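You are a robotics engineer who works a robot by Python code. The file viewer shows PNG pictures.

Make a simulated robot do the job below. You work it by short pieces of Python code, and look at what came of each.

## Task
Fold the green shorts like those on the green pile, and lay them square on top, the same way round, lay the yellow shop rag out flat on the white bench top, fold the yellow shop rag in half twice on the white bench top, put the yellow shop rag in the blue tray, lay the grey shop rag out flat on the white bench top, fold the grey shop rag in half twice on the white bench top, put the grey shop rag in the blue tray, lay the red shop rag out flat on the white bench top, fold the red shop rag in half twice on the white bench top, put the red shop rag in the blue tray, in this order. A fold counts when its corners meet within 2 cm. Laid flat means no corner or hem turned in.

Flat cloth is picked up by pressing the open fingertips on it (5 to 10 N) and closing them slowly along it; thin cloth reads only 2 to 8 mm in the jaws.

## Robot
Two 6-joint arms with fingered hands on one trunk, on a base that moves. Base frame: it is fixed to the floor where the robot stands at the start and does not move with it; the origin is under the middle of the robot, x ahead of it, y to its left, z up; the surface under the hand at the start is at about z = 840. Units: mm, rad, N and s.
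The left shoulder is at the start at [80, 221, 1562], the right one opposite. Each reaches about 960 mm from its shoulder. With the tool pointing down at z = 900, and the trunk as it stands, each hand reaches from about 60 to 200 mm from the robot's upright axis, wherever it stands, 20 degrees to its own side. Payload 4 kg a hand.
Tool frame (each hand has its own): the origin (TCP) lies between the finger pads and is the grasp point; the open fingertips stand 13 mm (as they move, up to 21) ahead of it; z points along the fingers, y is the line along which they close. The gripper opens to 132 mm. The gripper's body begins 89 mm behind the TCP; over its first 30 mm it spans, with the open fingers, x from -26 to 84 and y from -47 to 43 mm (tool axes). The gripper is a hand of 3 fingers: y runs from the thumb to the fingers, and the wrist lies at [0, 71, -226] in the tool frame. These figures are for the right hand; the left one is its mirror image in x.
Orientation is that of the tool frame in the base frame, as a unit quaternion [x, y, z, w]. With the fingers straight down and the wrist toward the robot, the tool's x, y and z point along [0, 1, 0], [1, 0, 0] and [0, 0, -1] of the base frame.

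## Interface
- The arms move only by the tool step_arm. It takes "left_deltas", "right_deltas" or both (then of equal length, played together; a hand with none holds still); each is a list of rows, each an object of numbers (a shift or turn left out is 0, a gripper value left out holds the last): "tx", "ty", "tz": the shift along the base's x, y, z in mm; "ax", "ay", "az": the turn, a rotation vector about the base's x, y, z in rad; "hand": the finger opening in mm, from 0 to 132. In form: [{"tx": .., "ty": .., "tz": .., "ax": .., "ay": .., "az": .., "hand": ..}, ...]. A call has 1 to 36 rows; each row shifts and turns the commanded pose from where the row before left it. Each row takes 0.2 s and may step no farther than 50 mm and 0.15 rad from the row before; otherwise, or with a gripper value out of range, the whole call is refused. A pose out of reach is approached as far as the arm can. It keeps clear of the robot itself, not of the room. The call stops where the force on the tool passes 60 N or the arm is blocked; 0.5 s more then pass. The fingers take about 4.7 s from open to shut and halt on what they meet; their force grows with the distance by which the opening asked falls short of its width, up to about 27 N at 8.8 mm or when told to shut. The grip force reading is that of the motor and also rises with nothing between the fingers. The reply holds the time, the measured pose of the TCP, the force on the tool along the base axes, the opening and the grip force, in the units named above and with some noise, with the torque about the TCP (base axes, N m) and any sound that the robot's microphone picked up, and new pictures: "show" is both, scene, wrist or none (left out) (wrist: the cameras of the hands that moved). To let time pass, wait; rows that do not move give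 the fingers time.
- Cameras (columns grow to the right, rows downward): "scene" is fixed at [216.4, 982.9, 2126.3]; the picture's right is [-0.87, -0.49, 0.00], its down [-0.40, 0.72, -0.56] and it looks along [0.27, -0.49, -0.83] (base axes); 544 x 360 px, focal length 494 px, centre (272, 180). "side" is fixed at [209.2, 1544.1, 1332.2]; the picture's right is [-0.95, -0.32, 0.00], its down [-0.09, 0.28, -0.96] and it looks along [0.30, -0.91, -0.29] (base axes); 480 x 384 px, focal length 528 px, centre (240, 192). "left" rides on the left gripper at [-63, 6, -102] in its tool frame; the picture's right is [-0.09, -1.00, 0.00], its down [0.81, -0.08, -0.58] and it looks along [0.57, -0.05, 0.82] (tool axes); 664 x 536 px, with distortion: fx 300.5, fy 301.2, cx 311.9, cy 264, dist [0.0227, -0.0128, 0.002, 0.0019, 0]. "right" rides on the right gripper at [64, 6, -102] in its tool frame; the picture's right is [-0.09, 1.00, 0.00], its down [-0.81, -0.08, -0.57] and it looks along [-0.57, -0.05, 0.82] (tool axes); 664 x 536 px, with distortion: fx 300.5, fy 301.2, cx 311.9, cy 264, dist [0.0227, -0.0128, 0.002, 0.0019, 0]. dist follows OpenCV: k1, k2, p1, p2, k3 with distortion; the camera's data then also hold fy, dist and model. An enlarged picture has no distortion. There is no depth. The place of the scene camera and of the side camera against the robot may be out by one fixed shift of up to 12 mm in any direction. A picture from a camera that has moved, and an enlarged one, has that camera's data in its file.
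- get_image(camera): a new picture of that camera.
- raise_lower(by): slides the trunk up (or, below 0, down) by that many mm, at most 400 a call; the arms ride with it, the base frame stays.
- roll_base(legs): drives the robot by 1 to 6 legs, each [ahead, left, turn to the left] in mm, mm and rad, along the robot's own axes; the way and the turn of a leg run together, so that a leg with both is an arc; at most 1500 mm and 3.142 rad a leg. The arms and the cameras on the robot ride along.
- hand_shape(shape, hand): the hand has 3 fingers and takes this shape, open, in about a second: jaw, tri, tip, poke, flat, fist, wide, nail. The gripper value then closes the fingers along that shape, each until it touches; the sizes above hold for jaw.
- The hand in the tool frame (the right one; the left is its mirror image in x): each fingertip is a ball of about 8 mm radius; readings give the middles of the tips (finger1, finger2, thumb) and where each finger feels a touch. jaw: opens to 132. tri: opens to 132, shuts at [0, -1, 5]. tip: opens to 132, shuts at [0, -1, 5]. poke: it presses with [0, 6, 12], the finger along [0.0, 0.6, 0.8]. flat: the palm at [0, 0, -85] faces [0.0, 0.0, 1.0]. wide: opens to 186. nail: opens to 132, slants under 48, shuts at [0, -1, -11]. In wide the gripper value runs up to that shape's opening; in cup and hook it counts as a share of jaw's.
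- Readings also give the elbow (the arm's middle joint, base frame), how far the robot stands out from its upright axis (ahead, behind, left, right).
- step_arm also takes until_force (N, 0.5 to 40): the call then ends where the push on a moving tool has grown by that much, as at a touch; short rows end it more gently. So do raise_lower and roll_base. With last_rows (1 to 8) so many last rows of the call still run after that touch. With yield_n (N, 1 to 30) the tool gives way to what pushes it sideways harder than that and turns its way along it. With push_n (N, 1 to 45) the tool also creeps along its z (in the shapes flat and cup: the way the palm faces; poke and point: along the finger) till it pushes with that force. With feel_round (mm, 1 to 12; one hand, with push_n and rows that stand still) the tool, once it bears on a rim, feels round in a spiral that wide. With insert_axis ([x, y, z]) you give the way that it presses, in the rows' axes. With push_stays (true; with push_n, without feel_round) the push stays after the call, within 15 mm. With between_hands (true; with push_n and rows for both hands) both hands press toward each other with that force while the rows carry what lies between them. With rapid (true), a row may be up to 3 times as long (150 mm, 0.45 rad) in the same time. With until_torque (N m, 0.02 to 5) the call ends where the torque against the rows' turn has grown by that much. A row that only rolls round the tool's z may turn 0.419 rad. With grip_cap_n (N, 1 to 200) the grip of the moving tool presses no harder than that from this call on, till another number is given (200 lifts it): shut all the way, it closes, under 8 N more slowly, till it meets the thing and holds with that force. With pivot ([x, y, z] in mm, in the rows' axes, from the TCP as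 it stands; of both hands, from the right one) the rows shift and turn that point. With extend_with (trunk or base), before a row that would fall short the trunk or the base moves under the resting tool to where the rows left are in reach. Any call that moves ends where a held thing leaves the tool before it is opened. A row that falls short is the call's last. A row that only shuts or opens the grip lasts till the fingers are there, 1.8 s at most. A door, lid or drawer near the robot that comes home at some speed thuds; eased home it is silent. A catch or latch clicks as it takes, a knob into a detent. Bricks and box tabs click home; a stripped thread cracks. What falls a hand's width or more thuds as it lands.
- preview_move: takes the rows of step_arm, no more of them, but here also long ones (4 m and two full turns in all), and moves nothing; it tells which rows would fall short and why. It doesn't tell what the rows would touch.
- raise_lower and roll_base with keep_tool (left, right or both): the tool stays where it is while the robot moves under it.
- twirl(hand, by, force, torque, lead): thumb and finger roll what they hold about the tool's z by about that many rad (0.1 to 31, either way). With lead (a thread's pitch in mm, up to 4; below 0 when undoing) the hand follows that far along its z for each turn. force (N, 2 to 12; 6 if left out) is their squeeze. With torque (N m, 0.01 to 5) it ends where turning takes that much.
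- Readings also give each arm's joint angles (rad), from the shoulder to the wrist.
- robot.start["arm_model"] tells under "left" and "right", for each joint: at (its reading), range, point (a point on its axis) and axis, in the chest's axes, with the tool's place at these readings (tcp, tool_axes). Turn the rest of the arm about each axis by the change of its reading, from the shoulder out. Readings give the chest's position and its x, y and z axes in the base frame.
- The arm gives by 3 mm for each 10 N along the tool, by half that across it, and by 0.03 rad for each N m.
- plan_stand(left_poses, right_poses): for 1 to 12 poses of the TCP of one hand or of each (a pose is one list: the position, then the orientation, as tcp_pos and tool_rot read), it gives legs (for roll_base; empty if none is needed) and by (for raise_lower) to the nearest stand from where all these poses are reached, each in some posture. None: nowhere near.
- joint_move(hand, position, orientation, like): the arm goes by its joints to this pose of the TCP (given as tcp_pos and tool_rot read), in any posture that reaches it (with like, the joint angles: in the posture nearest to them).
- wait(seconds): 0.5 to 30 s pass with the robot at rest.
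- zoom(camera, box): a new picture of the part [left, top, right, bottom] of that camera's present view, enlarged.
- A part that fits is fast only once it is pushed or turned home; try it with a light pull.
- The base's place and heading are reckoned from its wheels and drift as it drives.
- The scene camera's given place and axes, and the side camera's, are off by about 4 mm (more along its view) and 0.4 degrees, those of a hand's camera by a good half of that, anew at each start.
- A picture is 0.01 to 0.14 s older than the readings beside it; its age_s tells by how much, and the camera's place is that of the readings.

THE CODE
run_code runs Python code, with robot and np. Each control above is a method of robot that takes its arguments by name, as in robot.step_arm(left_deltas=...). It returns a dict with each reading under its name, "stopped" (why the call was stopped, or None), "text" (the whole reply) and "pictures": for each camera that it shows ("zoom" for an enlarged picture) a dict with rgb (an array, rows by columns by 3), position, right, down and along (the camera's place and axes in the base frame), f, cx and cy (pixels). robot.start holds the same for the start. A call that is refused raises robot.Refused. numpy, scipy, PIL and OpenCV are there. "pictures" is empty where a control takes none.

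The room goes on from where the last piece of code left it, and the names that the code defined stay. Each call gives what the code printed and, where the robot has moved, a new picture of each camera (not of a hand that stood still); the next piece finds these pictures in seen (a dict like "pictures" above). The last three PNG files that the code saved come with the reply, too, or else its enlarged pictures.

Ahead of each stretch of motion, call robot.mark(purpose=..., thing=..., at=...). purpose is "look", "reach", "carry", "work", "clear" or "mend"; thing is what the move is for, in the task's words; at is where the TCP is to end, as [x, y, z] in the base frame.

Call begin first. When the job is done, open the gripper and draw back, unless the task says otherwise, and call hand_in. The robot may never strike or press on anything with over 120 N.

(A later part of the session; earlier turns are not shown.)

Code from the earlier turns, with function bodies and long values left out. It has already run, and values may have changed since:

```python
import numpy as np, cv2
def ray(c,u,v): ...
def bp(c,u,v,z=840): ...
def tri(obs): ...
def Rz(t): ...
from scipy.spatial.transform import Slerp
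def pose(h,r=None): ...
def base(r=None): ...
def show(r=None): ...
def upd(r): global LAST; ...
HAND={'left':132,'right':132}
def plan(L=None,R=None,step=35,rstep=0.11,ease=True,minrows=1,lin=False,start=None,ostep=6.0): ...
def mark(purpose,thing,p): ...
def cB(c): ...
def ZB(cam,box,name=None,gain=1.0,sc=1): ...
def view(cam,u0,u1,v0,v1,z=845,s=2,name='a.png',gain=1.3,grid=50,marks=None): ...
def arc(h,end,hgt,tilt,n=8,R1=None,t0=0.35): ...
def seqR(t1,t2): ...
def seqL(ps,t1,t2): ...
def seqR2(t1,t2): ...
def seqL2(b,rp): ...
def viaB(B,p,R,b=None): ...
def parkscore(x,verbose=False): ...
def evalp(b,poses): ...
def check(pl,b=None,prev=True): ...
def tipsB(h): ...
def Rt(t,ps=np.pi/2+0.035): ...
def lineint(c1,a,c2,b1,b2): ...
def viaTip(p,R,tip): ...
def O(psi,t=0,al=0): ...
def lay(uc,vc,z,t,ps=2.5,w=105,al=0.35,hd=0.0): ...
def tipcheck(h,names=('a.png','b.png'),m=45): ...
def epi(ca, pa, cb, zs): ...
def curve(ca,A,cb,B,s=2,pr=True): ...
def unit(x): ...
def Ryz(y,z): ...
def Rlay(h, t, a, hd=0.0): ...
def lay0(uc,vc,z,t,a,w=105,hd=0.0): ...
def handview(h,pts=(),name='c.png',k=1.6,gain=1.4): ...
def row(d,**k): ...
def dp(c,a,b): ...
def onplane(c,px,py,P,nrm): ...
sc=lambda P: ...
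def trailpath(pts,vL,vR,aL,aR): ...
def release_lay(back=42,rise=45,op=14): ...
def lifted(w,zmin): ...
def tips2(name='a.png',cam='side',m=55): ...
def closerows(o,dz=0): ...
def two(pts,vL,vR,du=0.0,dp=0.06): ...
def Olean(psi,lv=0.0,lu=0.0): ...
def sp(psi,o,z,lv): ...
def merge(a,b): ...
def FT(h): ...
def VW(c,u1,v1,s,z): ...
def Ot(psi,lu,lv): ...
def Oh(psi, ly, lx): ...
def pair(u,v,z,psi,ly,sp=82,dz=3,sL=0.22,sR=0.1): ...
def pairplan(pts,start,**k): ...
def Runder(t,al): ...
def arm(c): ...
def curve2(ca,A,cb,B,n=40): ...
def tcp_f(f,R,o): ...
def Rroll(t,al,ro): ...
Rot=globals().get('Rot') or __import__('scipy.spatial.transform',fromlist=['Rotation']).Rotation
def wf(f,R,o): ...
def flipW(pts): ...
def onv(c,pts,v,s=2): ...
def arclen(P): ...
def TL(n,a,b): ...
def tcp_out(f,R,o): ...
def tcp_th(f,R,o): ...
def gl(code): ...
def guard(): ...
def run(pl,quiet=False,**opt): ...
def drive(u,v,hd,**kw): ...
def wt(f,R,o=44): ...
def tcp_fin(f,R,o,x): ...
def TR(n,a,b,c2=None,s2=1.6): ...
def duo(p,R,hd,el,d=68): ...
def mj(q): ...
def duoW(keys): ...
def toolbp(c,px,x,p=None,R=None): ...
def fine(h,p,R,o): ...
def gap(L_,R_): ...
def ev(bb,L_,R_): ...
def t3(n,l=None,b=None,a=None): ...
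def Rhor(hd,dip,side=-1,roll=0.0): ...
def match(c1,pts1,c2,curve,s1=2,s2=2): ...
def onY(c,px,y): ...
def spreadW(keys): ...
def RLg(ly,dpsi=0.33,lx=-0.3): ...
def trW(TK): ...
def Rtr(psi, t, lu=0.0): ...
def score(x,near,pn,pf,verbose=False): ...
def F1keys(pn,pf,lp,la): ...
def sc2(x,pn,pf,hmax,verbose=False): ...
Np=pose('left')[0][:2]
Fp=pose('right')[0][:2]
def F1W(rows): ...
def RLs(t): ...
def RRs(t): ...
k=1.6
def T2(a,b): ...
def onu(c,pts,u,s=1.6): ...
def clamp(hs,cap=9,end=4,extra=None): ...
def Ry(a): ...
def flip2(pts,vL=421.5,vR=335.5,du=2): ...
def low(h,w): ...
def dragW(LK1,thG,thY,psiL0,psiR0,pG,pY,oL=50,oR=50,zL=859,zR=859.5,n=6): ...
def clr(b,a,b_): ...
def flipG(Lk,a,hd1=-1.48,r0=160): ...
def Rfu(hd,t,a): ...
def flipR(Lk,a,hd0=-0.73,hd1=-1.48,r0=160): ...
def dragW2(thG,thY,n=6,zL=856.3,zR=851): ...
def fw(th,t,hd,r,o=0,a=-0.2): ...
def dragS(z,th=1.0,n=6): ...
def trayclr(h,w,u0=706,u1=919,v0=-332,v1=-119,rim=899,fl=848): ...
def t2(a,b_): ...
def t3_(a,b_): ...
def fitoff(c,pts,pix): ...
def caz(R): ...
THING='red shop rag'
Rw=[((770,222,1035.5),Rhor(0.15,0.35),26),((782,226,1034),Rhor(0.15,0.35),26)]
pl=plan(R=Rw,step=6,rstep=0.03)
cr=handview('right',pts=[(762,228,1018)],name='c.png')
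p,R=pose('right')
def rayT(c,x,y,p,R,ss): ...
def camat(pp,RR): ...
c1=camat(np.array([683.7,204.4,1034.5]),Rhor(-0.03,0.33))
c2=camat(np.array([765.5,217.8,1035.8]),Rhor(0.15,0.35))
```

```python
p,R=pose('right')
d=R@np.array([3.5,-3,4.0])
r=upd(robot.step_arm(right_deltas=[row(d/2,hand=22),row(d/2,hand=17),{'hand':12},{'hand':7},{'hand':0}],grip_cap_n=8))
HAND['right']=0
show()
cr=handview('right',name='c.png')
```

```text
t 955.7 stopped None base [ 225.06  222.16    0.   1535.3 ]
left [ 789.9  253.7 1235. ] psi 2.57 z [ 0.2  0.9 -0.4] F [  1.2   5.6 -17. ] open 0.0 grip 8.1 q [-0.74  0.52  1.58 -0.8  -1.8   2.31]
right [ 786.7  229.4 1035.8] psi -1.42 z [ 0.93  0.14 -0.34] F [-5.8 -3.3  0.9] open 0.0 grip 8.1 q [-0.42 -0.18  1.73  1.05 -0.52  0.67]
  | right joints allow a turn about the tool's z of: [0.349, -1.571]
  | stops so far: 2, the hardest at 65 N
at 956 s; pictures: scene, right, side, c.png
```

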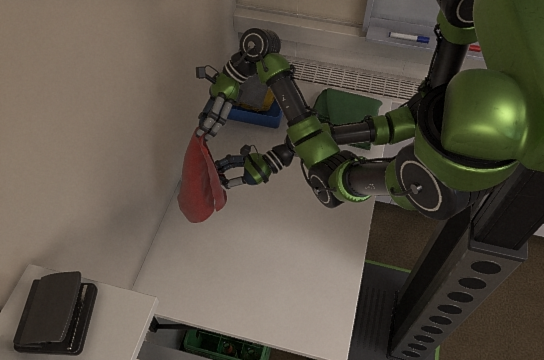

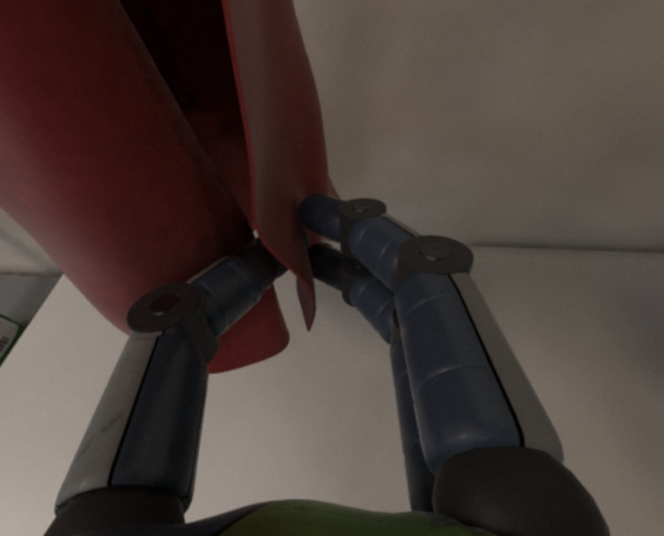

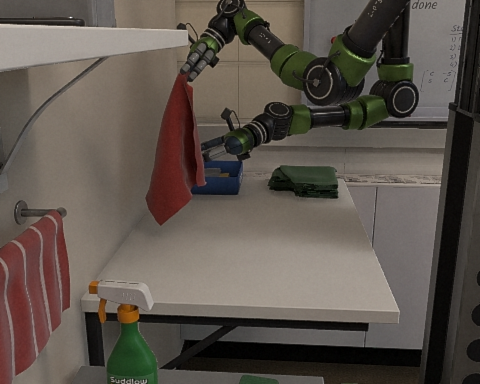

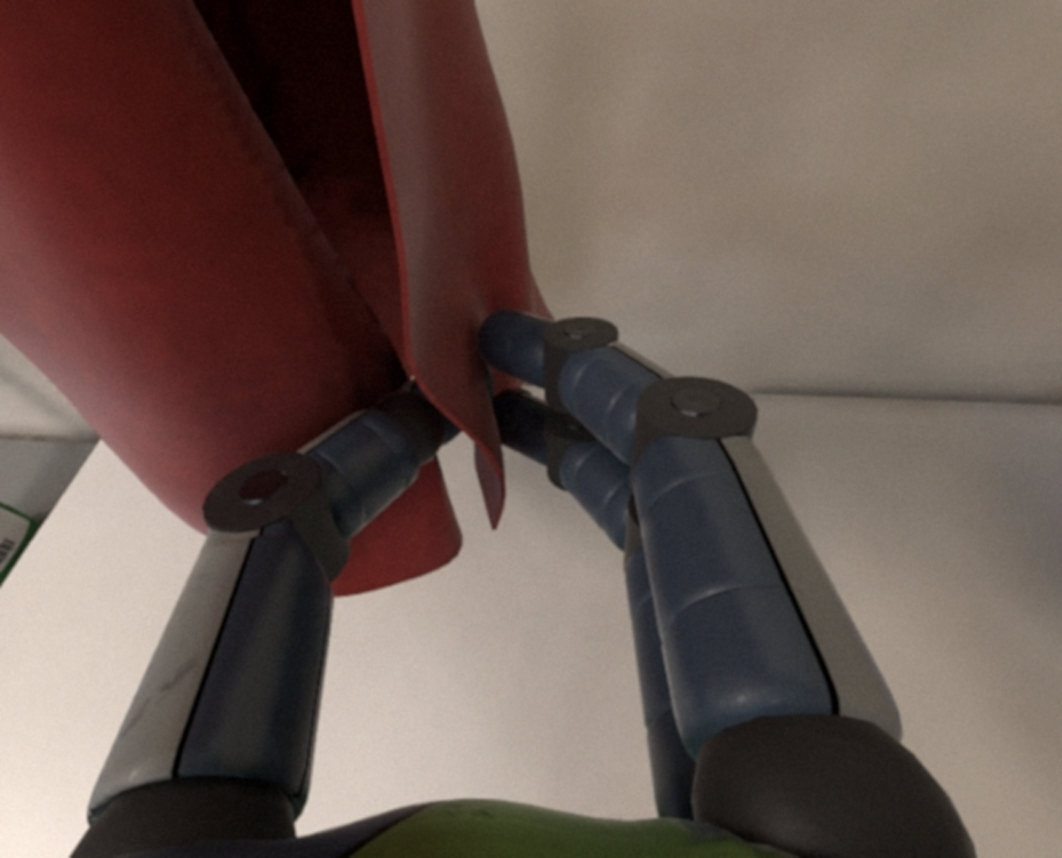

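```python
print(Np,Fp)
for tr in(1535,1475):
  for bu in(31,70):
    bb=(bu,222,0,tr)
    print(tr,bu,[ev(bb,((u,222+116,z),Rlay('left',t,0.1)),((u,222-116,z),Rlay('right',t,0.05))) for u,z,t in((740,1130,1.25),(700,1120,1.25),(660,1107,1.2),(575,1056,1.12),(495,985,1.03),(432,914,.95),(391,871,.9))])
pL,RLh=pose('left');pR,RRh=pose('right')
RLe=Rlay('left',1.25,0.05);RRe=Rlay('right',1.25,0.05)
SL=Slerp([0,1],Rot.from_matrix([RLh,RLe]));SR=Slerp([0,1],Rot.from_matrix([RRh,RRe]))
mid0=(pL+pR)/2;mid1=np.array([850,222,1135.])
d0=pL-pR;ang0=np.arctan2(d0[2],d0[1]);len0=np.linalg.norm(d0);print(ang0,len0)
Lw=[];Rw=[]
for s in np.linspace(0,1,7)[1:]:
    ang=ang0*(1-s);ln=len0+(222-len0)*s;m=mid0+(mid1-mid0)*s+[0,0,18*np.sin(np.pi*s)]
    d=np.array([d0[0]*(1-s),ln*np.cos(ang),ln*np.sin(ang)])
    sl=min(1,s*1.15)
    # holder: yaw back first, keep some roll till late (wrist limit)
    Rl=Rz(1.35*(1-sl))@O(0,1.17+0.08*s,0)@Rz(-0.83*(1-s**1.6))@Rot.from_rotvec([0,-0.05*s,0]).as_matrix()
    Lw.append((m+d/2,Rl,0));Rw.append((m-d/2,SR(s).as_matrix(),0))
    print(np.round(Lw[-1][0]),np.round(Rw[-1][0]),ev(base(),Lw[-1],Rw[-1]),clr(base(),Lw[-1],Rw[-1]),gap(Lw[-1],Rw[-1]))
pl=plan(L=Lw,R=Rw,step=16,rstep=0.07)
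check(pl)
```

```text
[480.62357429 299.62855671] [681.27070985 277.23152586]
1535 31 ['L0.62/4 R0.61/4', 'L0.62/4 R0.61/4', 'L0.56/4 R0.55/4', 'L0.54/2 R0.54/2', 'L0.55/2 R0.56/2', 'L0.62/2 R0.67/2', 'L0.65/1 R0.66/1']
1535 70 ['L0.59/4 R0.58/4', 'L0.60/4 R0.59/4', 'L0.53/2 R0.54/2', 'L0.45/2 R0.45/2', 'L0.49/2 R0.49/2', 'L0.60/1 R0.61/1', 'L0.56/1 R0.58/1']
1475 31 ['L0.45/4 R0.45/4', 'L0.45/4 R0.44/4', 'L0.39/4 R0.38/4', 'L0.40/2 R0.39/4', 'L0.39/2 R0.39/2', 'L0.47/2 R0.48/2', 'L0.54/2 R0.55/2']
1475 70 ['L0.42/4 R0.41/4', 'L0.42/4 R0.41/4', 'L0.37/4 R0.36/4', 'L0.30/2 R0.31/2', 'L0.31/2 R0.32/2', 'L0.42/2 R0.42/2', 'L0.50/2 R0.50/2']
1.4491455481717663 200.7097655820464
[ 800.  275. 1240.] [ 797.  202. 1049.] L0.30/4 R0.71/2 79 (np.float64(77.8), 54, 62)
[ 810.  294. 1236.] [ 808.  176. 1065.] L0.35/4 R0.69/2 54 (np.float64(55.3), 54, 62)
[ 820.  311. 1223.] [ 818.  153. 1083.] L0.39/4 R0.64/2 48 (np.float64(49.3), 54, 62)
[ 830.  324. 1201.] [ 829.  133. 1101.] L0.43/4 R0.60/2 61 (np.float64(64.3), 54, 62)
[ 840.  331. 1170.] [ 839.  119. 1118.] L0.47/4 R0.58/2 59 (np.float64(60.6), 62, 62)
[ 850.  333. 1135.] [ 850.  111. 1135.] L0.54/4 R0.54/4 59 (np.float64(57.0), 62, 62)
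rows 30 margin(row,joint) {'left': (0.22, 0, 4), 'right': (0.54, 30, 4)} clear (47, 14)
every row is in reach
at 957 s; pictures: scene, side
```

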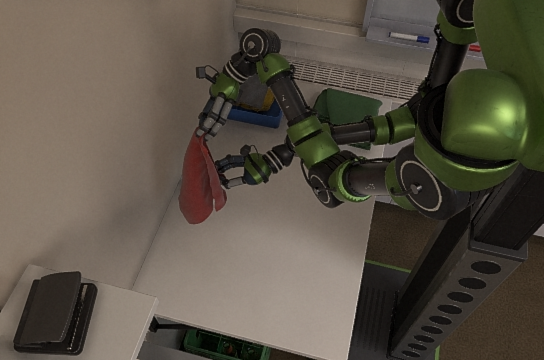

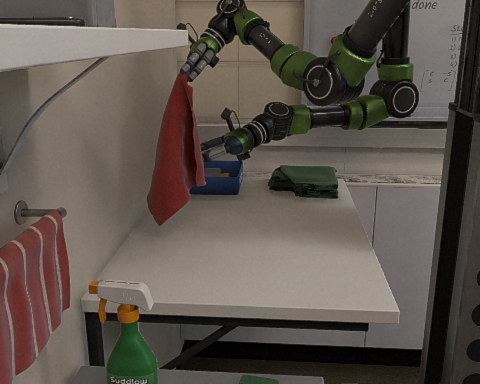

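```python
for i in range(len(Lw)):
    s=(i+1)/6
    Lw[i]=(Lw[i][0]+[-18*s,0,0],Lw[i][1],0);Rw[i]=(Rw[i][0]+[-18*s,0,0],Rw[i][1],0)
pl=plan(L=Lw,R=Rw,step=16,rstep=0.07)
if check(pl):
    mark('work',THING,Lw[-1][0])
    run(pl)
    robot.wait(seconds=1.0)
    cs=ZB('side',[130,90,260,240],'a.png',1.4)
    cc=ZB('scene',[160,95,275,225],'b.png',1.4)
```

```text
rows 30 margin(row,joint) {'left': (0.22, 0, 4), 'right': (0.53, 30, 2)} clear (47, 14)
every row is in reach
t 963.6 stopped None base [ 224.73  223.28    0.   1535.3 ]
left [ 832.6  333.8 1134.8] psi 0.01 z [ 0.95 -0.05 -0.31] F [ 1.4  3.5 -9.5] open 0.0 grip 8.5 q [-0.29 -0.03  2.05 -0.11 -1.47  0.22]
right [ 831.6  111.8 1134.6] psi 0.01 z [ 0.95  0.05 -0.32] F [-2.5 -1.7  1.5] open 0.0 grip 7.7 q [-0.28 -0.03  2.05 -0.11 -1.48  0.22]
  | left joints allow a turn about the tool's z of: [3.316, -2.443]
  | right joints allow a turn about the tool's z of: [2.443, -3.316]
  | stops so far: 2, the hardest at 65 N
at 965 s; pictures: scene, right, left, side, a.png, b.png
```

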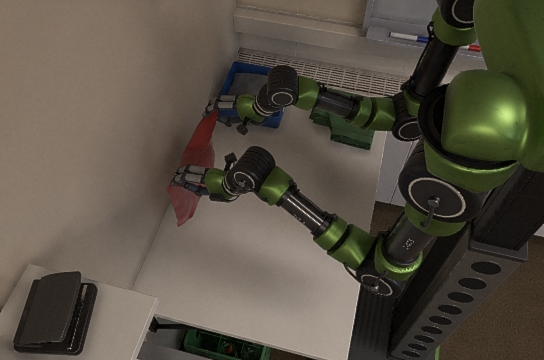

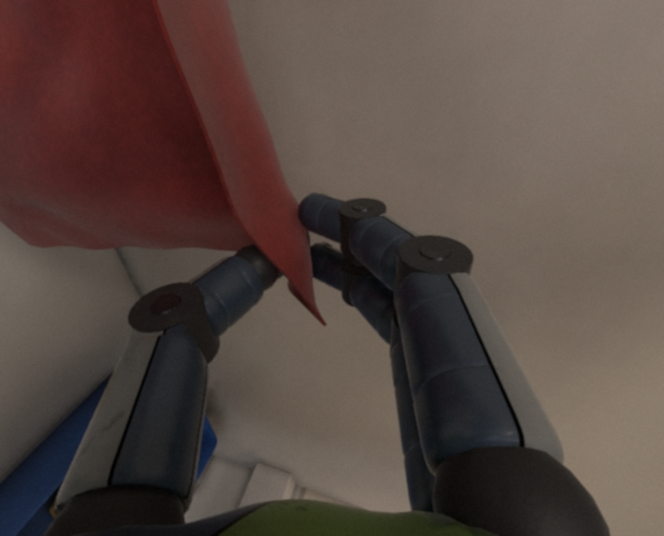

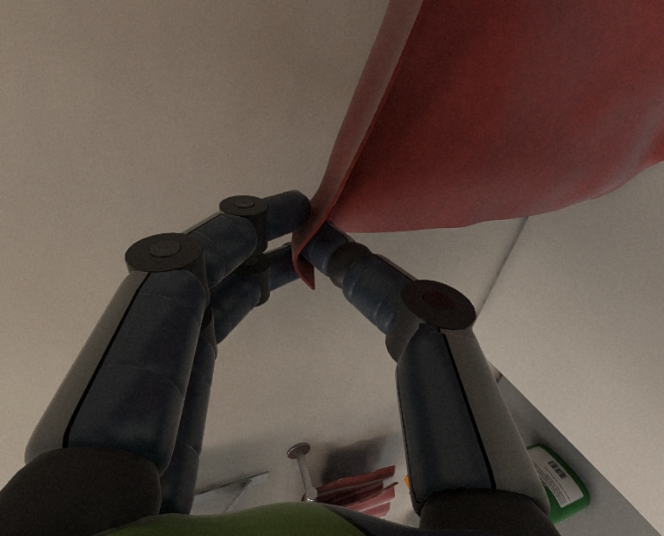

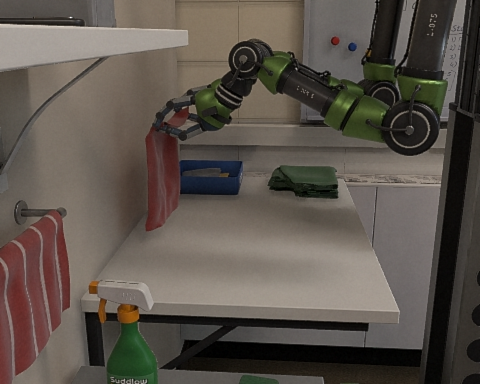

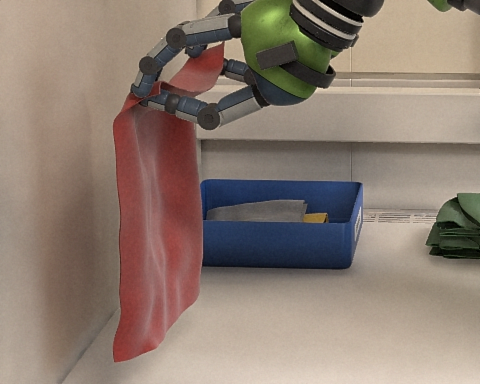

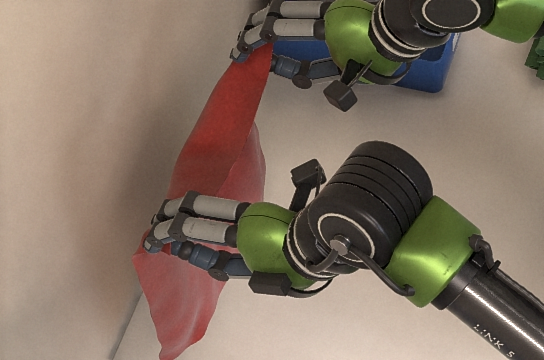

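```python
for bu in(0,31,60,90):
  for tr in (1475,1535):
    bb=(bu,222,0,tr)
    Np=np.array([403.,222]);Fp=np.array([607.,222])
    Lw_,Rw_=F1W([(0,0,852,0.0,0,0),(-20,-40,980,0.05,0,0),(-62,-40,950,0.15,0.2,0),(-62,60,900,0.4,0.7,0),(-62,130,863,0.55,1,0)])
    print(bu,tr,[ev(bb,a,b_)+' c%d'%clr(np.array(bb,float),a,b_) for a,b_ in zip(Lw_,Rw_)])
```

```text
0 1475 ['L0.69/4 R0.48/4 c67', 'L0.47/4 R0.37/4 c26', 'L0.51/2 R0.41/4 c34', 'L0.42/4 R0.65/4 c55', 'L0.18/4 R0.12/2 c50']
0 1535 ['L0.83/4 R0.11/2 c67', 'L0.62/4 R0.51/4 c44', 'L0.68/2 R0.56/4 c54', 'L0.46/4 R0.52/4 c55', 'L0.25/4 R-0.22/2 c50']
31 1475 ['L0.71/4 R0.72/4 c67', 'L0.47/2 R0.35/4 c25', 'L0.45/2 R0.39/4 c34', 'L0.33/4 R0.61/4 c55', 'L0.15/4 R0.31/5 c50']
31 1535 ['L0.77/4 R0.33/2 c67', 'L0.62/2 R0.49/4 c42', 'L0.62/2 R0.54/4 c53', 'L0.35/4 R0.72/4 c55', 'L0.22/4 R-0.04/2 c50']
60 1475 ['L0.69/4 R0.71/4 c67', 'L0.41/2 R0.34/4 c25', 'L0.40/2 R0.39/4 c36', 'L0.28/4 R0.59/4 c55', 'L0.11/4 R0.47/5 c50']
60 1535 ['L0.71/4 R0.54/4 c67', 'L0.56/2 R0.47/4 c41', 'L0.57/2 R0.54/4 c54', 'L0.30/4 R0.77/4 c55', 'L0.19/4 R0.11/2 c50']
90 1475 ['L0.69/2 R0.69/4 c67', 'L0.35/2 R0.32/4 c27', 'L0.35/2 R0.38/4 c39', 'L0.29/2 R0.57/4 c55', 'L-0.06/4 R0.61/5 c50']
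90 1535 ['L0.69/2 R0.74/4 c67', 'L0.50/2 R0.46/4 c42', 'L0.52/2 R0.54/4 c57', 'L0.28/4 R0.75/4 c55', 'L0.07/4 R0.26/5 c50']
at 965 s; pictures: none, as the robot has not moved
```

```python
Lw=[((862,339,1133),Rlay('left',1.25,0.05),0)];Rw=[((862,107,1133),Rlay('right',1.25,0.05),0)]
pl=plan(L=Lw,R=Rw,step=10)
mark('carry',THING,(678,339,1133))
run(pl,quiet=True)
drive(40,222,0)
show()
cs=ZB('side',[160,90,300,240],'a.png',1.4)
cl=handview('left',name='b.png');cr=handview('right',name='c.png')
```

```text
t 969.0 stopped None base [  32.39  222.99    0.   1535.3 ]
left [ 668.5  341.6 1134.2] psi 0.01 z [ 0.95 -0.04 -0.31] F [  1.5   2.4 -10.1] open 0.0 grip 7.6 q [-0.25  0.03  1.97 -0.09 -1.46  0.19]
right [ 670.4  109.9 1134.1] psi 0.0 z [ 0.95  0.06 -0.31] F [-2.6 -2.2  1.2] open 0.0 grip 8.5 q [-0.25  0.04  1.97 -0.09 -1.46  0.19]
  | stops so far: 2, the hardest at 65 N
t 969.0 stopped None base [  32.39  222.99    0.   1535.3 ]
left [ 668.5  341.6 1134.2] psi 0.01 z [ 0.95 -0.04 -0.31] F [  1.5   2.4 -10.1] open 0.0 grip 7.6 q [-0.25  0.03  1.97 -0.09 -1.46  0.19]
right [ 670.4  109.9 1134.1] psi 0.0 z [ 0.95  0.06 -0.31] F [-2.6 -2.2  1.2] open 0.0 grip 8.5 q [-0.25  0.04  1.97 -0.09 -1.46  0.19]
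  | stops so far: 2, the hardest at 65 N
at 970 s; pictures: scene, right, left, side, a.png, b.png, c.png
```

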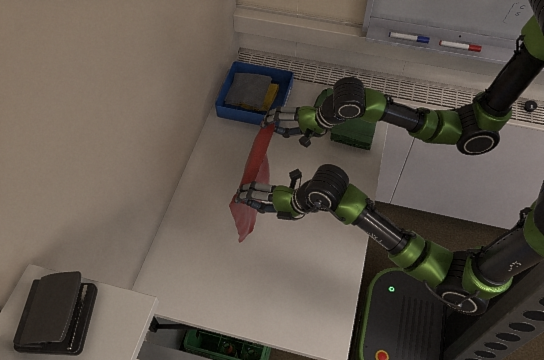

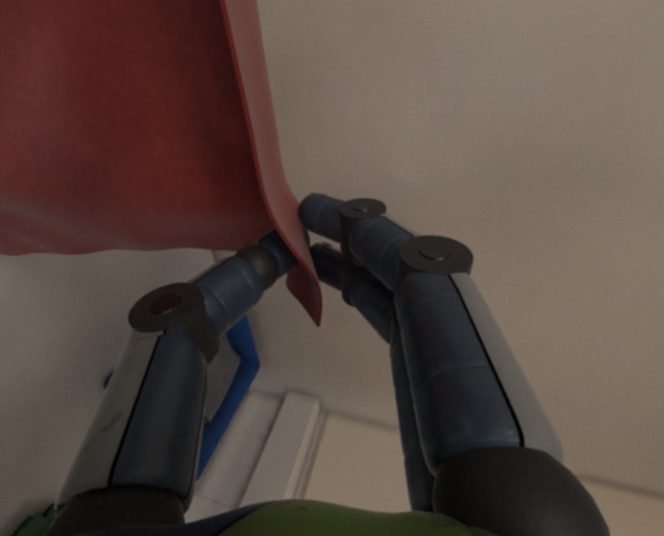

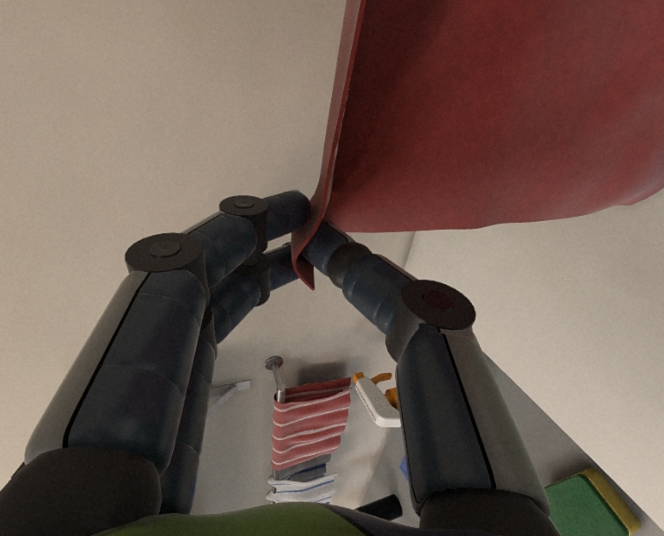

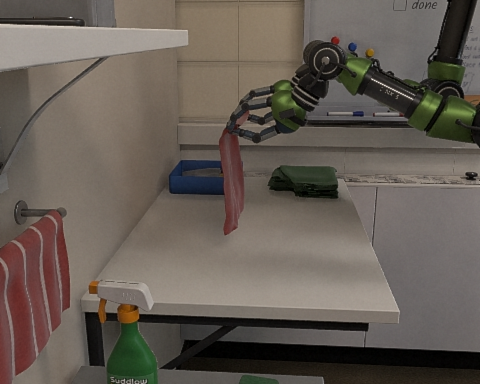

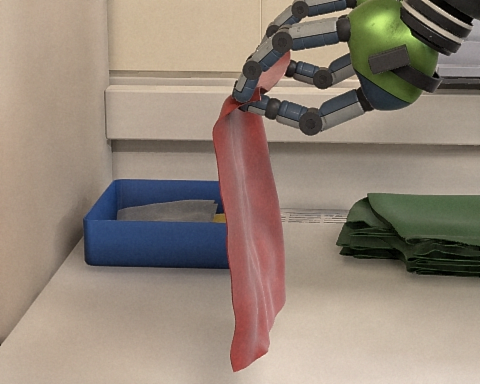

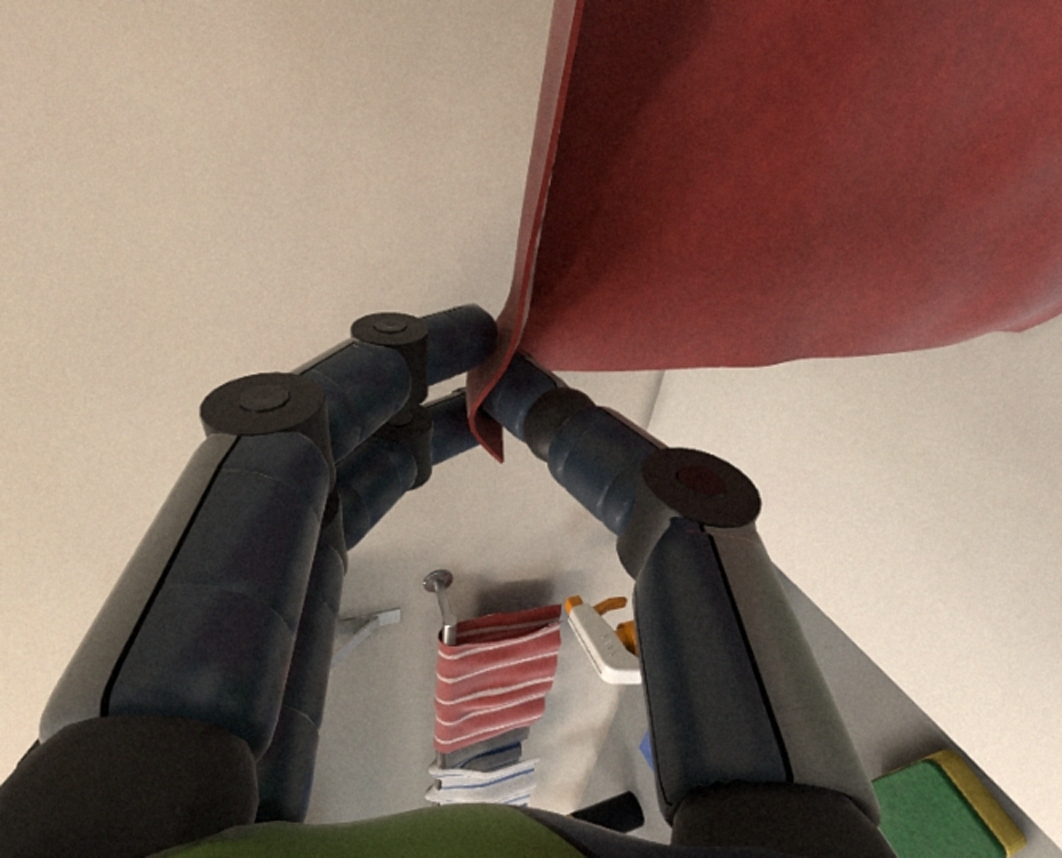

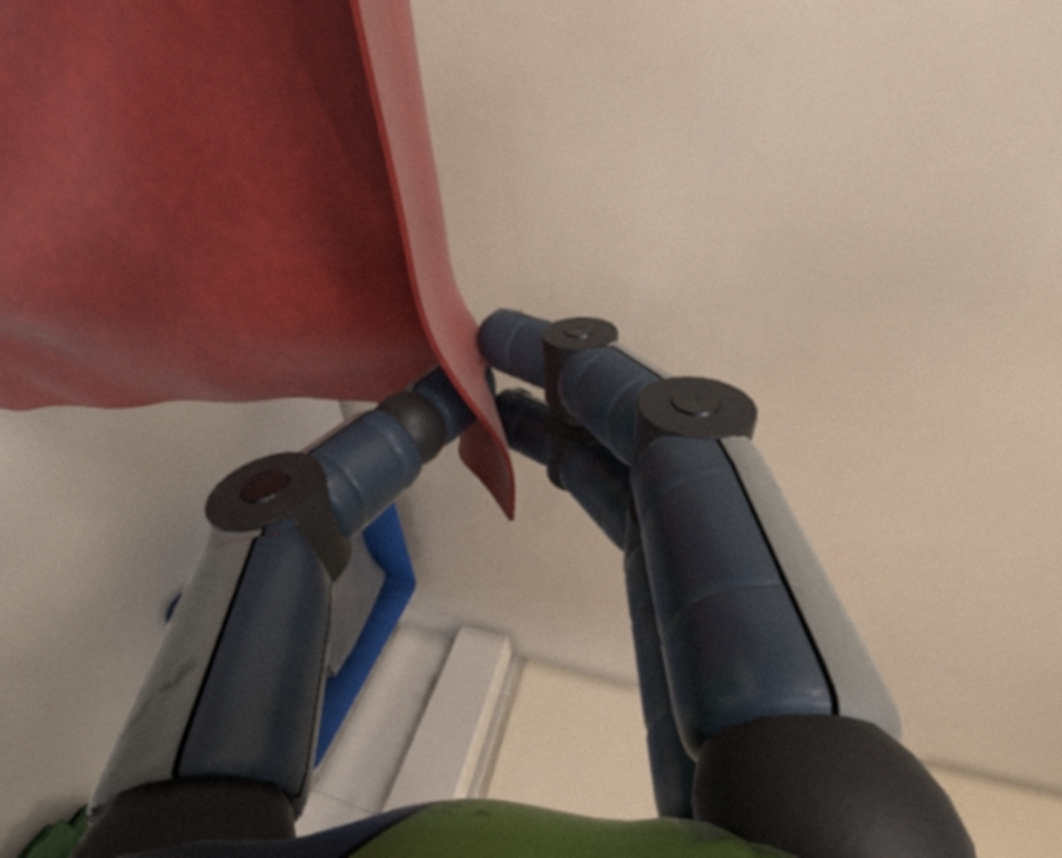

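```python
print(onv(arm(cs),[(234,371),(268,350),(282,305)],[360,290,90],s=1))
Lw,Rw=trailpath([(652,1108,1.2),(575,1056,1.12),(497,987,1.03),(436,918,.95),(394,873,.9)],340.5,109.5,0.1,0.05)
for w in(Lw[-1],):print(low('left',(w[0],w[1],0)))
print(low('right',(Rw[-1][0],Rw[-1][1],0)))
pl=plan(L=Lw,R=Rw,step=22)
if check(pl):
    mark('work',THING,Lw[-1][0])
    run(pl)
    cs=ZB('side',[190,140,400,270],'a.png',1.3)
    cc=ZB('scene',[220,130,400,290],'b.png',1.3)
```

```text
[[688.03470925 360.         898.8189639 ]
 [663.19571633 290.         892.57674125]
 [661.83070641  90.         868.16115709]]
(851.1, 48)
(851.2, 48)
rows 20 margin(row,joint) {'left': (0.53, 9, 2), 'right': (0.53, 8, 2)} clear (69, 0)
every row is in reach
t 977.7 stopped None base [  32.49  222.96    0.   1535.3 ]
left [395.9 339.9 872.7] psi -0.0 z [ 0.78 -0.11 -0.62] F [ 0.6  3.5 -9.2] open 0.0 grip 7.8 q [-0.49 -0.51  1.83 -0.02 -1.11  0.42]
right [395.3 108.6 872.1] psi -0.01 z [ 0.78  0.05 -0.62] F [-3.2 -1.3  1.4] open 0.0 grip 7.9 q [-0.56 -0.5   1.82 -0.08 -1.14  0.56]
  | left joints allow a turn about the tool's z of: [3.665, -2.269]
  | right joints allow a turn about the tool's z of: [1.92, -3.84]
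  | stops so far: 2, the hardest at 65 N
at 978 s; pictures: scene, right, left, side, a.png, b.png
```

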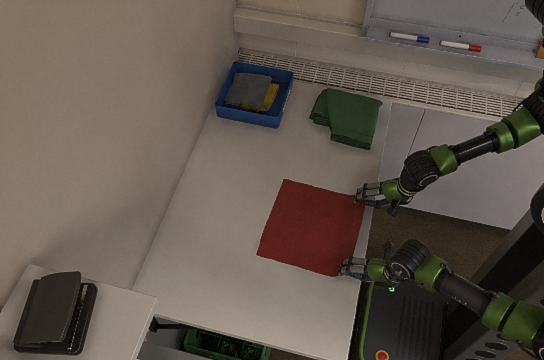

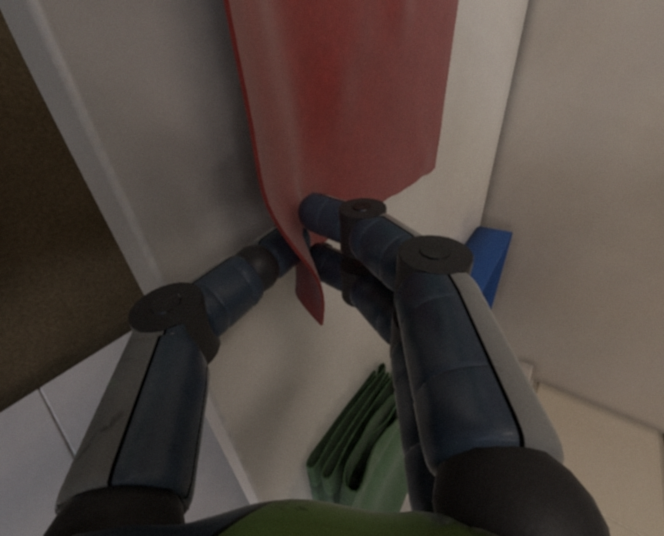

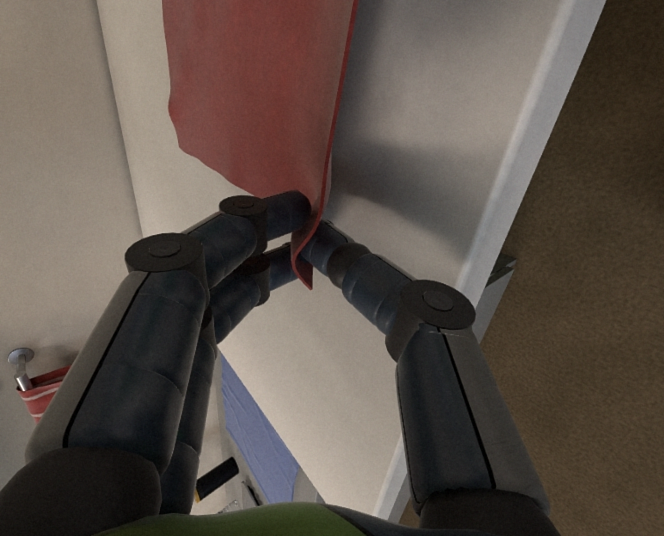

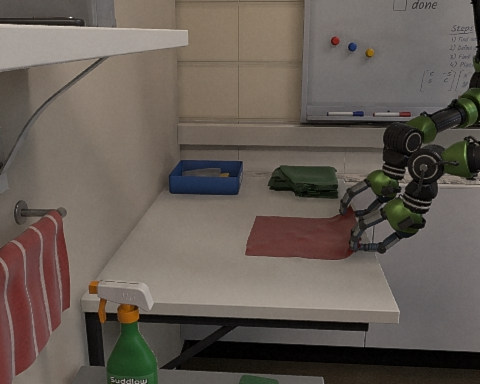

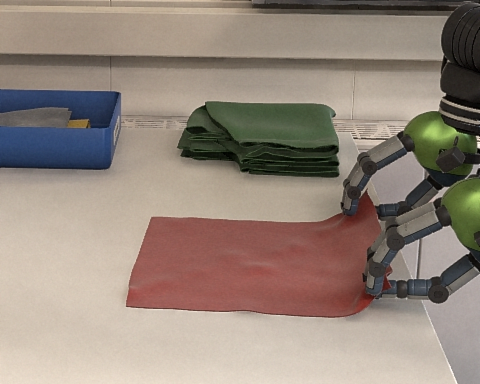

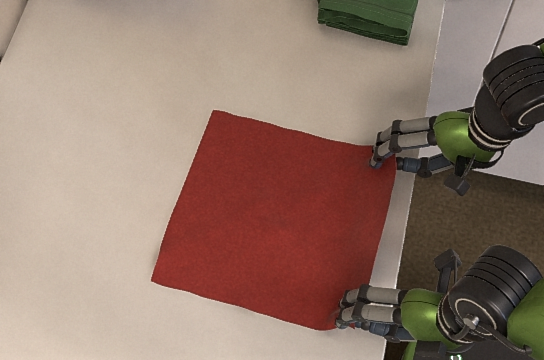

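```python
P={h:pose(h) for h in('left','right')}
mark('clear',THING,P['left'][0]+[-50,10,45])
r=upd(robot.step_arm(left_deltas=[{'hand':14}],right_deltas=[{'hand':14}]));HAND['left']=HAND['right']=14
cl=handview('left',name='b.png');cr=handview('right',name='c.png')
```

```text
at 979 s; pictures: scene, right, left, side, b.png, c.png
```

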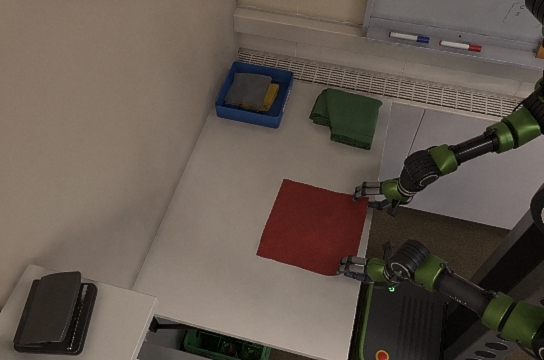

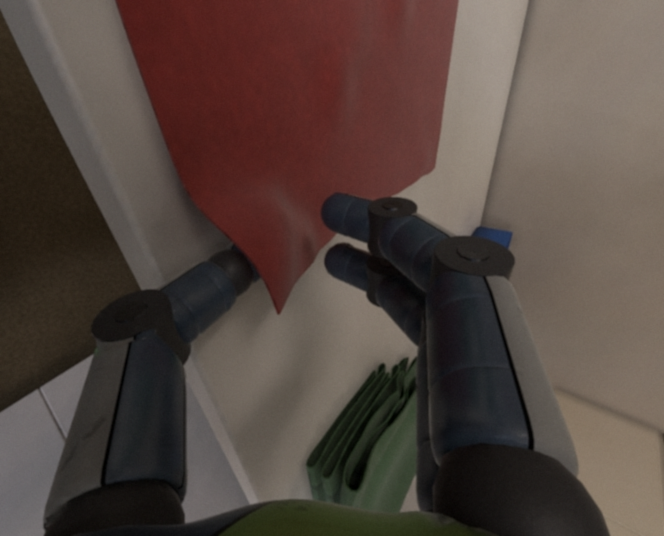

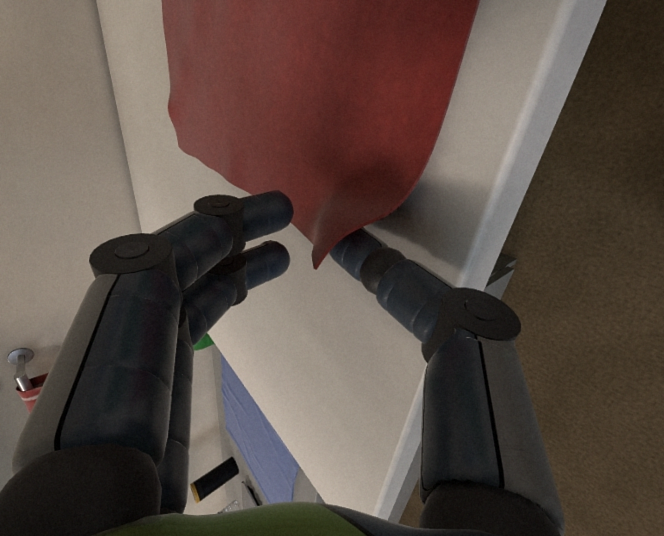

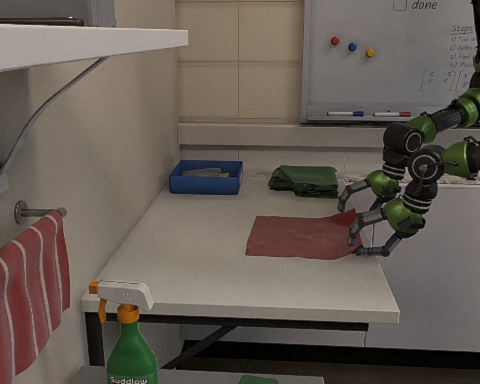

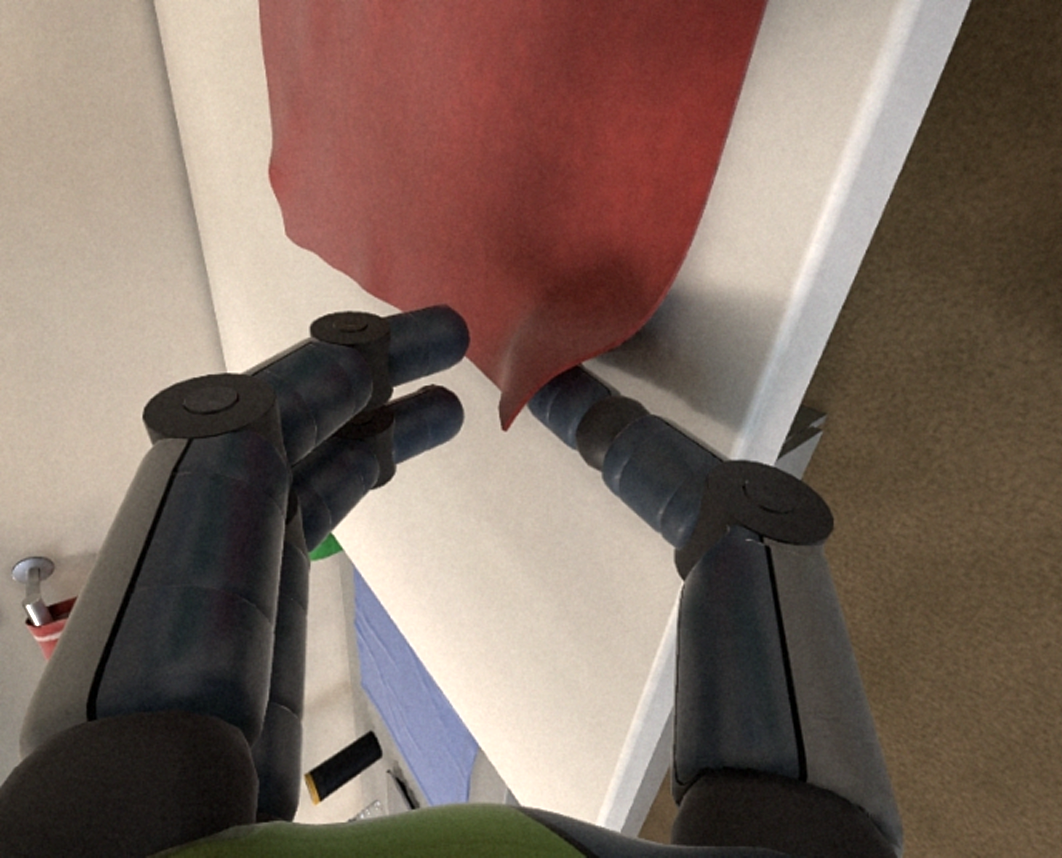

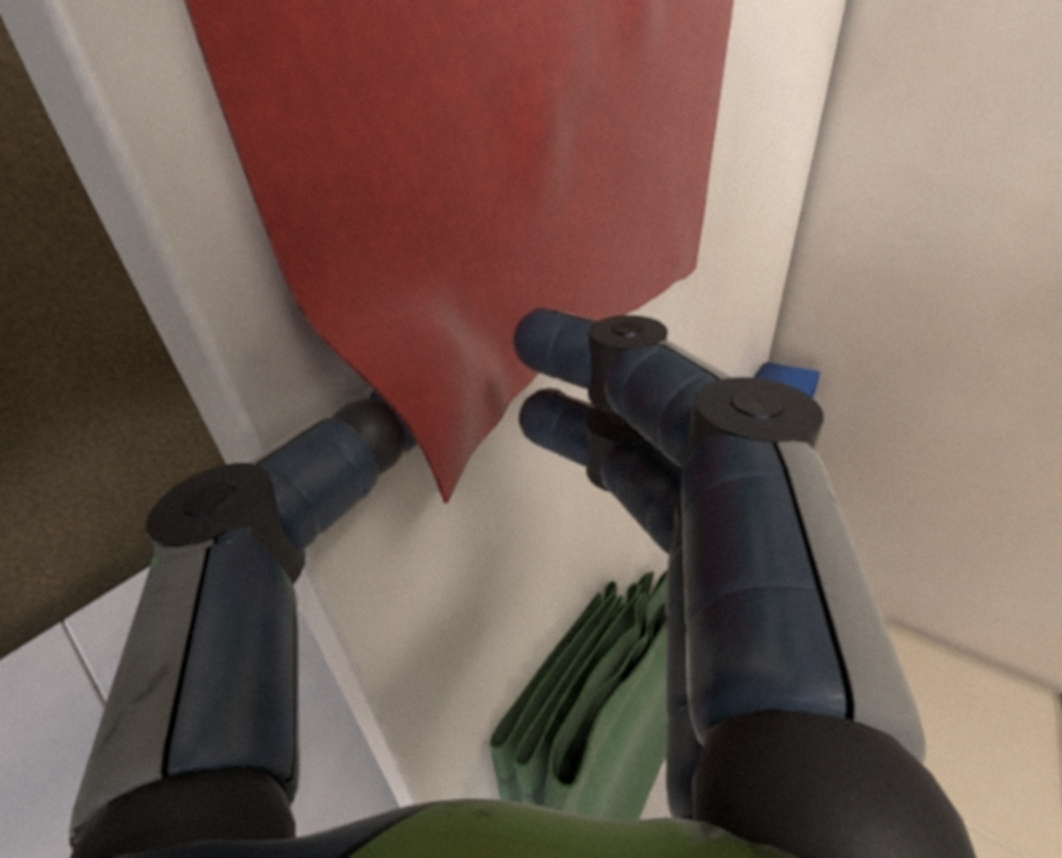

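```python
W={};back=42;rise=45;op=14
for h,s in(('left',1),('right',-1)):
    p,R=P[h]
    W[h]=[(p+[-back*0.55,3*s,3],R,op+4),(p+[-back,6*s,rise*0.4],Rlay(h,0.7,0.2 if s>0 else -0.05),op+10),(p+[-back+4,10*s,rise],Rlay(h,0.55,0.2 if s>0 else 0.1),op+16)]
pl=plan(L=W['left'],R=W['right'],step=18,rstep=0.1)
if check(pl):
    run(pl)
    robot.wait(seconds=1.5)
    cs=ZB('side',[230,190,380,280],'a.png',1.3)
    cc=ZB('scene',[245,165,380,290],'b.png',1.3)
```

```text
rows 8 margin(row,joint) {'left': (0.34, 8, 4), 'right': (0.33, 8, 4)} clear (75, 0)
every row is in reach
t 981.3 stopped None base [  32.68  222.91    0.01 1535.3 ]
left [357.7 349.8 917.2] psi 0.0 z [ 0.51 -0.19 -0.84] F [ 1.   3.  -8.9] open 29.7 grip 0.1 q [-0.26 -0.49  2.05  0.18 -1.66  0.16]
right [357.9  98.6 917.8] psi 0.01 z [ 0.53  0.1  -0.84] F [-3.8 -1.   0.7] open 31.1 grip 0.1 q [-0.37 -0.49  2.05  0.12 -1.67  0.32]
  | left joints allow a turn about the tool's z of: [3.316, -2.618]
  | right joints allow a turn about the tool's z of: [2.443, -3.491]
  | stops so far: 2, the hardest at 65 N
at 983 s; pictures: scene, right, left, side, a.png, b.png
```

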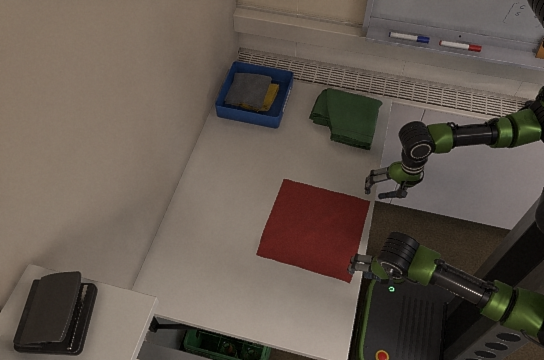

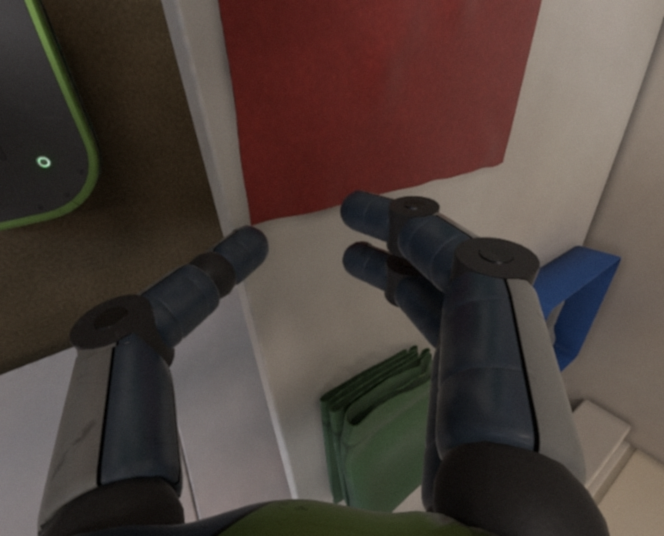

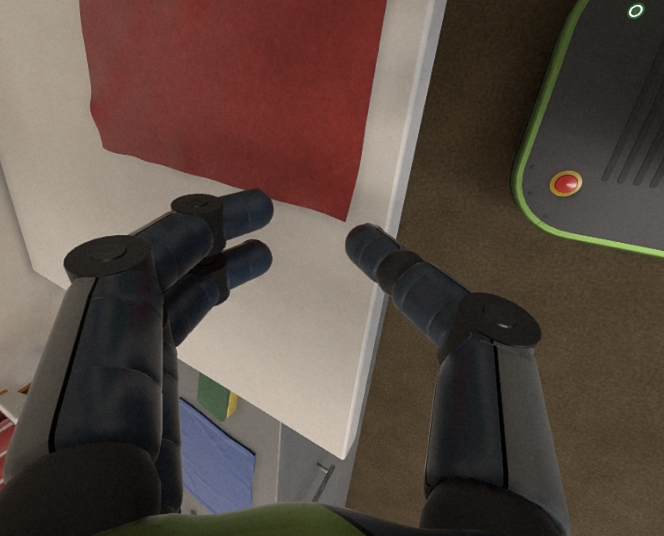

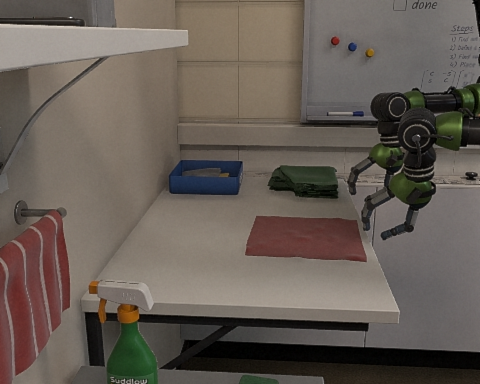

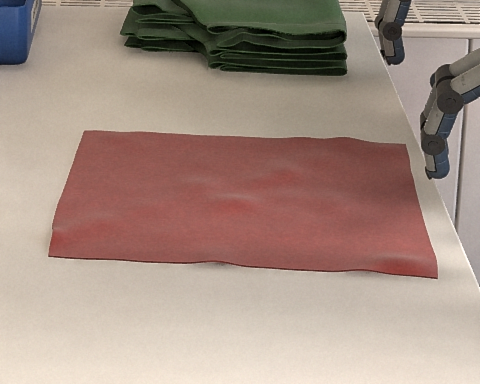

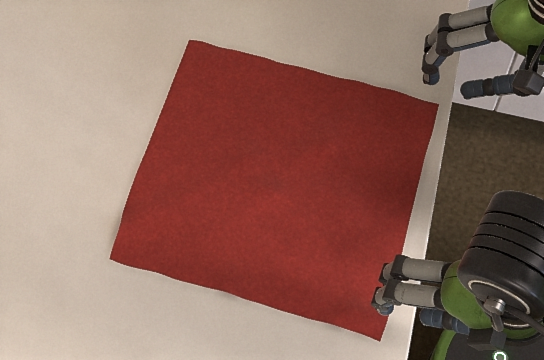

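```python
cl=cB(seen['left']);cr=cB(seen['right'])
K_nr=bp(cr,252,224,842);K_fr=bp(cr,503,162,842);K_nl=bp(cl,346,221,842);K_fl=bp(cl,103,148,842)
print('hand',K_nr,K_fr,K_nl,K_fl)
C=arm(cc)
Q=dict(fr=bp(C,190,40,842),nr=bp(C,438,104,842),nl=bp(C,381,340,842),fl=bp(C,110,259,842))
print('scene',Q)
Sd=arm(cs)
print('side',dict(fr=bp(Sd,84,131,842),nr=bp(Sd,406,144,842),nl=bp(Sd,437,278,842),fl=bp(Sd,49,257,842)))
print('edge',bp(cr,222,222,840.5),bp(cr,176,60,840.5),bp(cl,386,221,840.5),bp(cl,425,60,840.5))
print(np.linalg.norm(Q['fr']-Q['nr']),np.linalg.norm(Q['fl']-Q['nl']),np.linalg.norm(Q['nr']-Q['nl']),np.linalg.norm(Q['fr']-Q['fl']))
print(base())
```

```text
hand [360.3  85.7 842. ] [626.5  75.8 842. ] [374.9 358.  842. ] [645.7 343.7 842. ]
scene {'fr': array([634.4,  68.9, 842. ]), 'nr': array([362.8,  83. , 842. ]), 'nl': array([377.7, 356.6, 842. ]), 'fl': array([649.4, 339.6, 842. ])}
side {'fr': array([635.5,  69.4, 842. ]), 'nr': array([361.3,  80.4, 842. ]), 'nl': array([378.2, 354.4, 842. ]), 'fl': array([649.6, 339.7, 842. ])}
edge [343.1  91.4 840.5] [340.7 170.5 840.5] [350.2 352.7 840.5] [347.2 272.2 840.5]
271.9657515202971 272.23131708163186 274.0054196544295 271.11527068758045
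[  32.68438218  222.91232524    0.00501473 1535.3       ]
at 983 s; pictures: none, as the robot has not moved
```

```python
nr=np.array([361.5,84.5]);fr=np.array([632.5,71.5]);nl=np.array([376.3,357.3]);fl=np.array([647.3,342.])
mn=(nr+nl)/2;mf=(fr+fl)/2;e=(mf-mn)/np.linalg.norm(mf-mn);yw=np.arctan2(e[1],e[0])
Np=mn+32*e;Fp=mf-32*e;print(Np,Fp,yw)
RN=Rtr(np.pi/2+yw,0,0.02);RF=Rtr(-np.pi/2+yw,0,0.05)
Lw=[((368,335,945),Olean(0.45,-0.15,0.5),30),((385,290,950),Olean(0.95,-0.08,0.32),30),((396,245,945),Olean(1.35,-0.02,0.12),30),(np.r_[Np,932],RN,30)]
Rw=[((440,108,945),Olean(-0.45,0.08,0.5),30),((530,140,950),Olean(-0.98,0.05,0.32),30),((590,185,945),Olean(-1.42,0.02,0.14),30),(np.r_[Fp,932],RF,30)]
for a,b_ in zip(Lw,Rw): print(ev(base(),a,b_),clr(base(),a,b_),gap((np.array(a[0],float),a[1],30),(np.array(b_[0],float),b_[1],30)))
pl=plan(L=Lw,R=Rw,step=28,rstep=0.1)
check(pl)
```

```text
[400.85646812 219.23142427] [607.94353188 208.41857573] -0.05216664917362528
L0.31/4 R0.24/4 111 (np.float64(114.6), 62, 62)
L0.40/4 R0.32/4 86 (np.float64(90.7), 62, 54)
L0.55/4 R0.54/4 67 (np.float64(69.7), 62, 54)
L0.64/4 R0.68/4 70 (np.float64(71.3), 62, 54)
rows 20 margin(row,joint) {'left': (0.29, 4, 4), 'right': (0.24, 8, 4)} clear (67, 16)
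every row is in reach
at 983 s; pictures: scene, side
```

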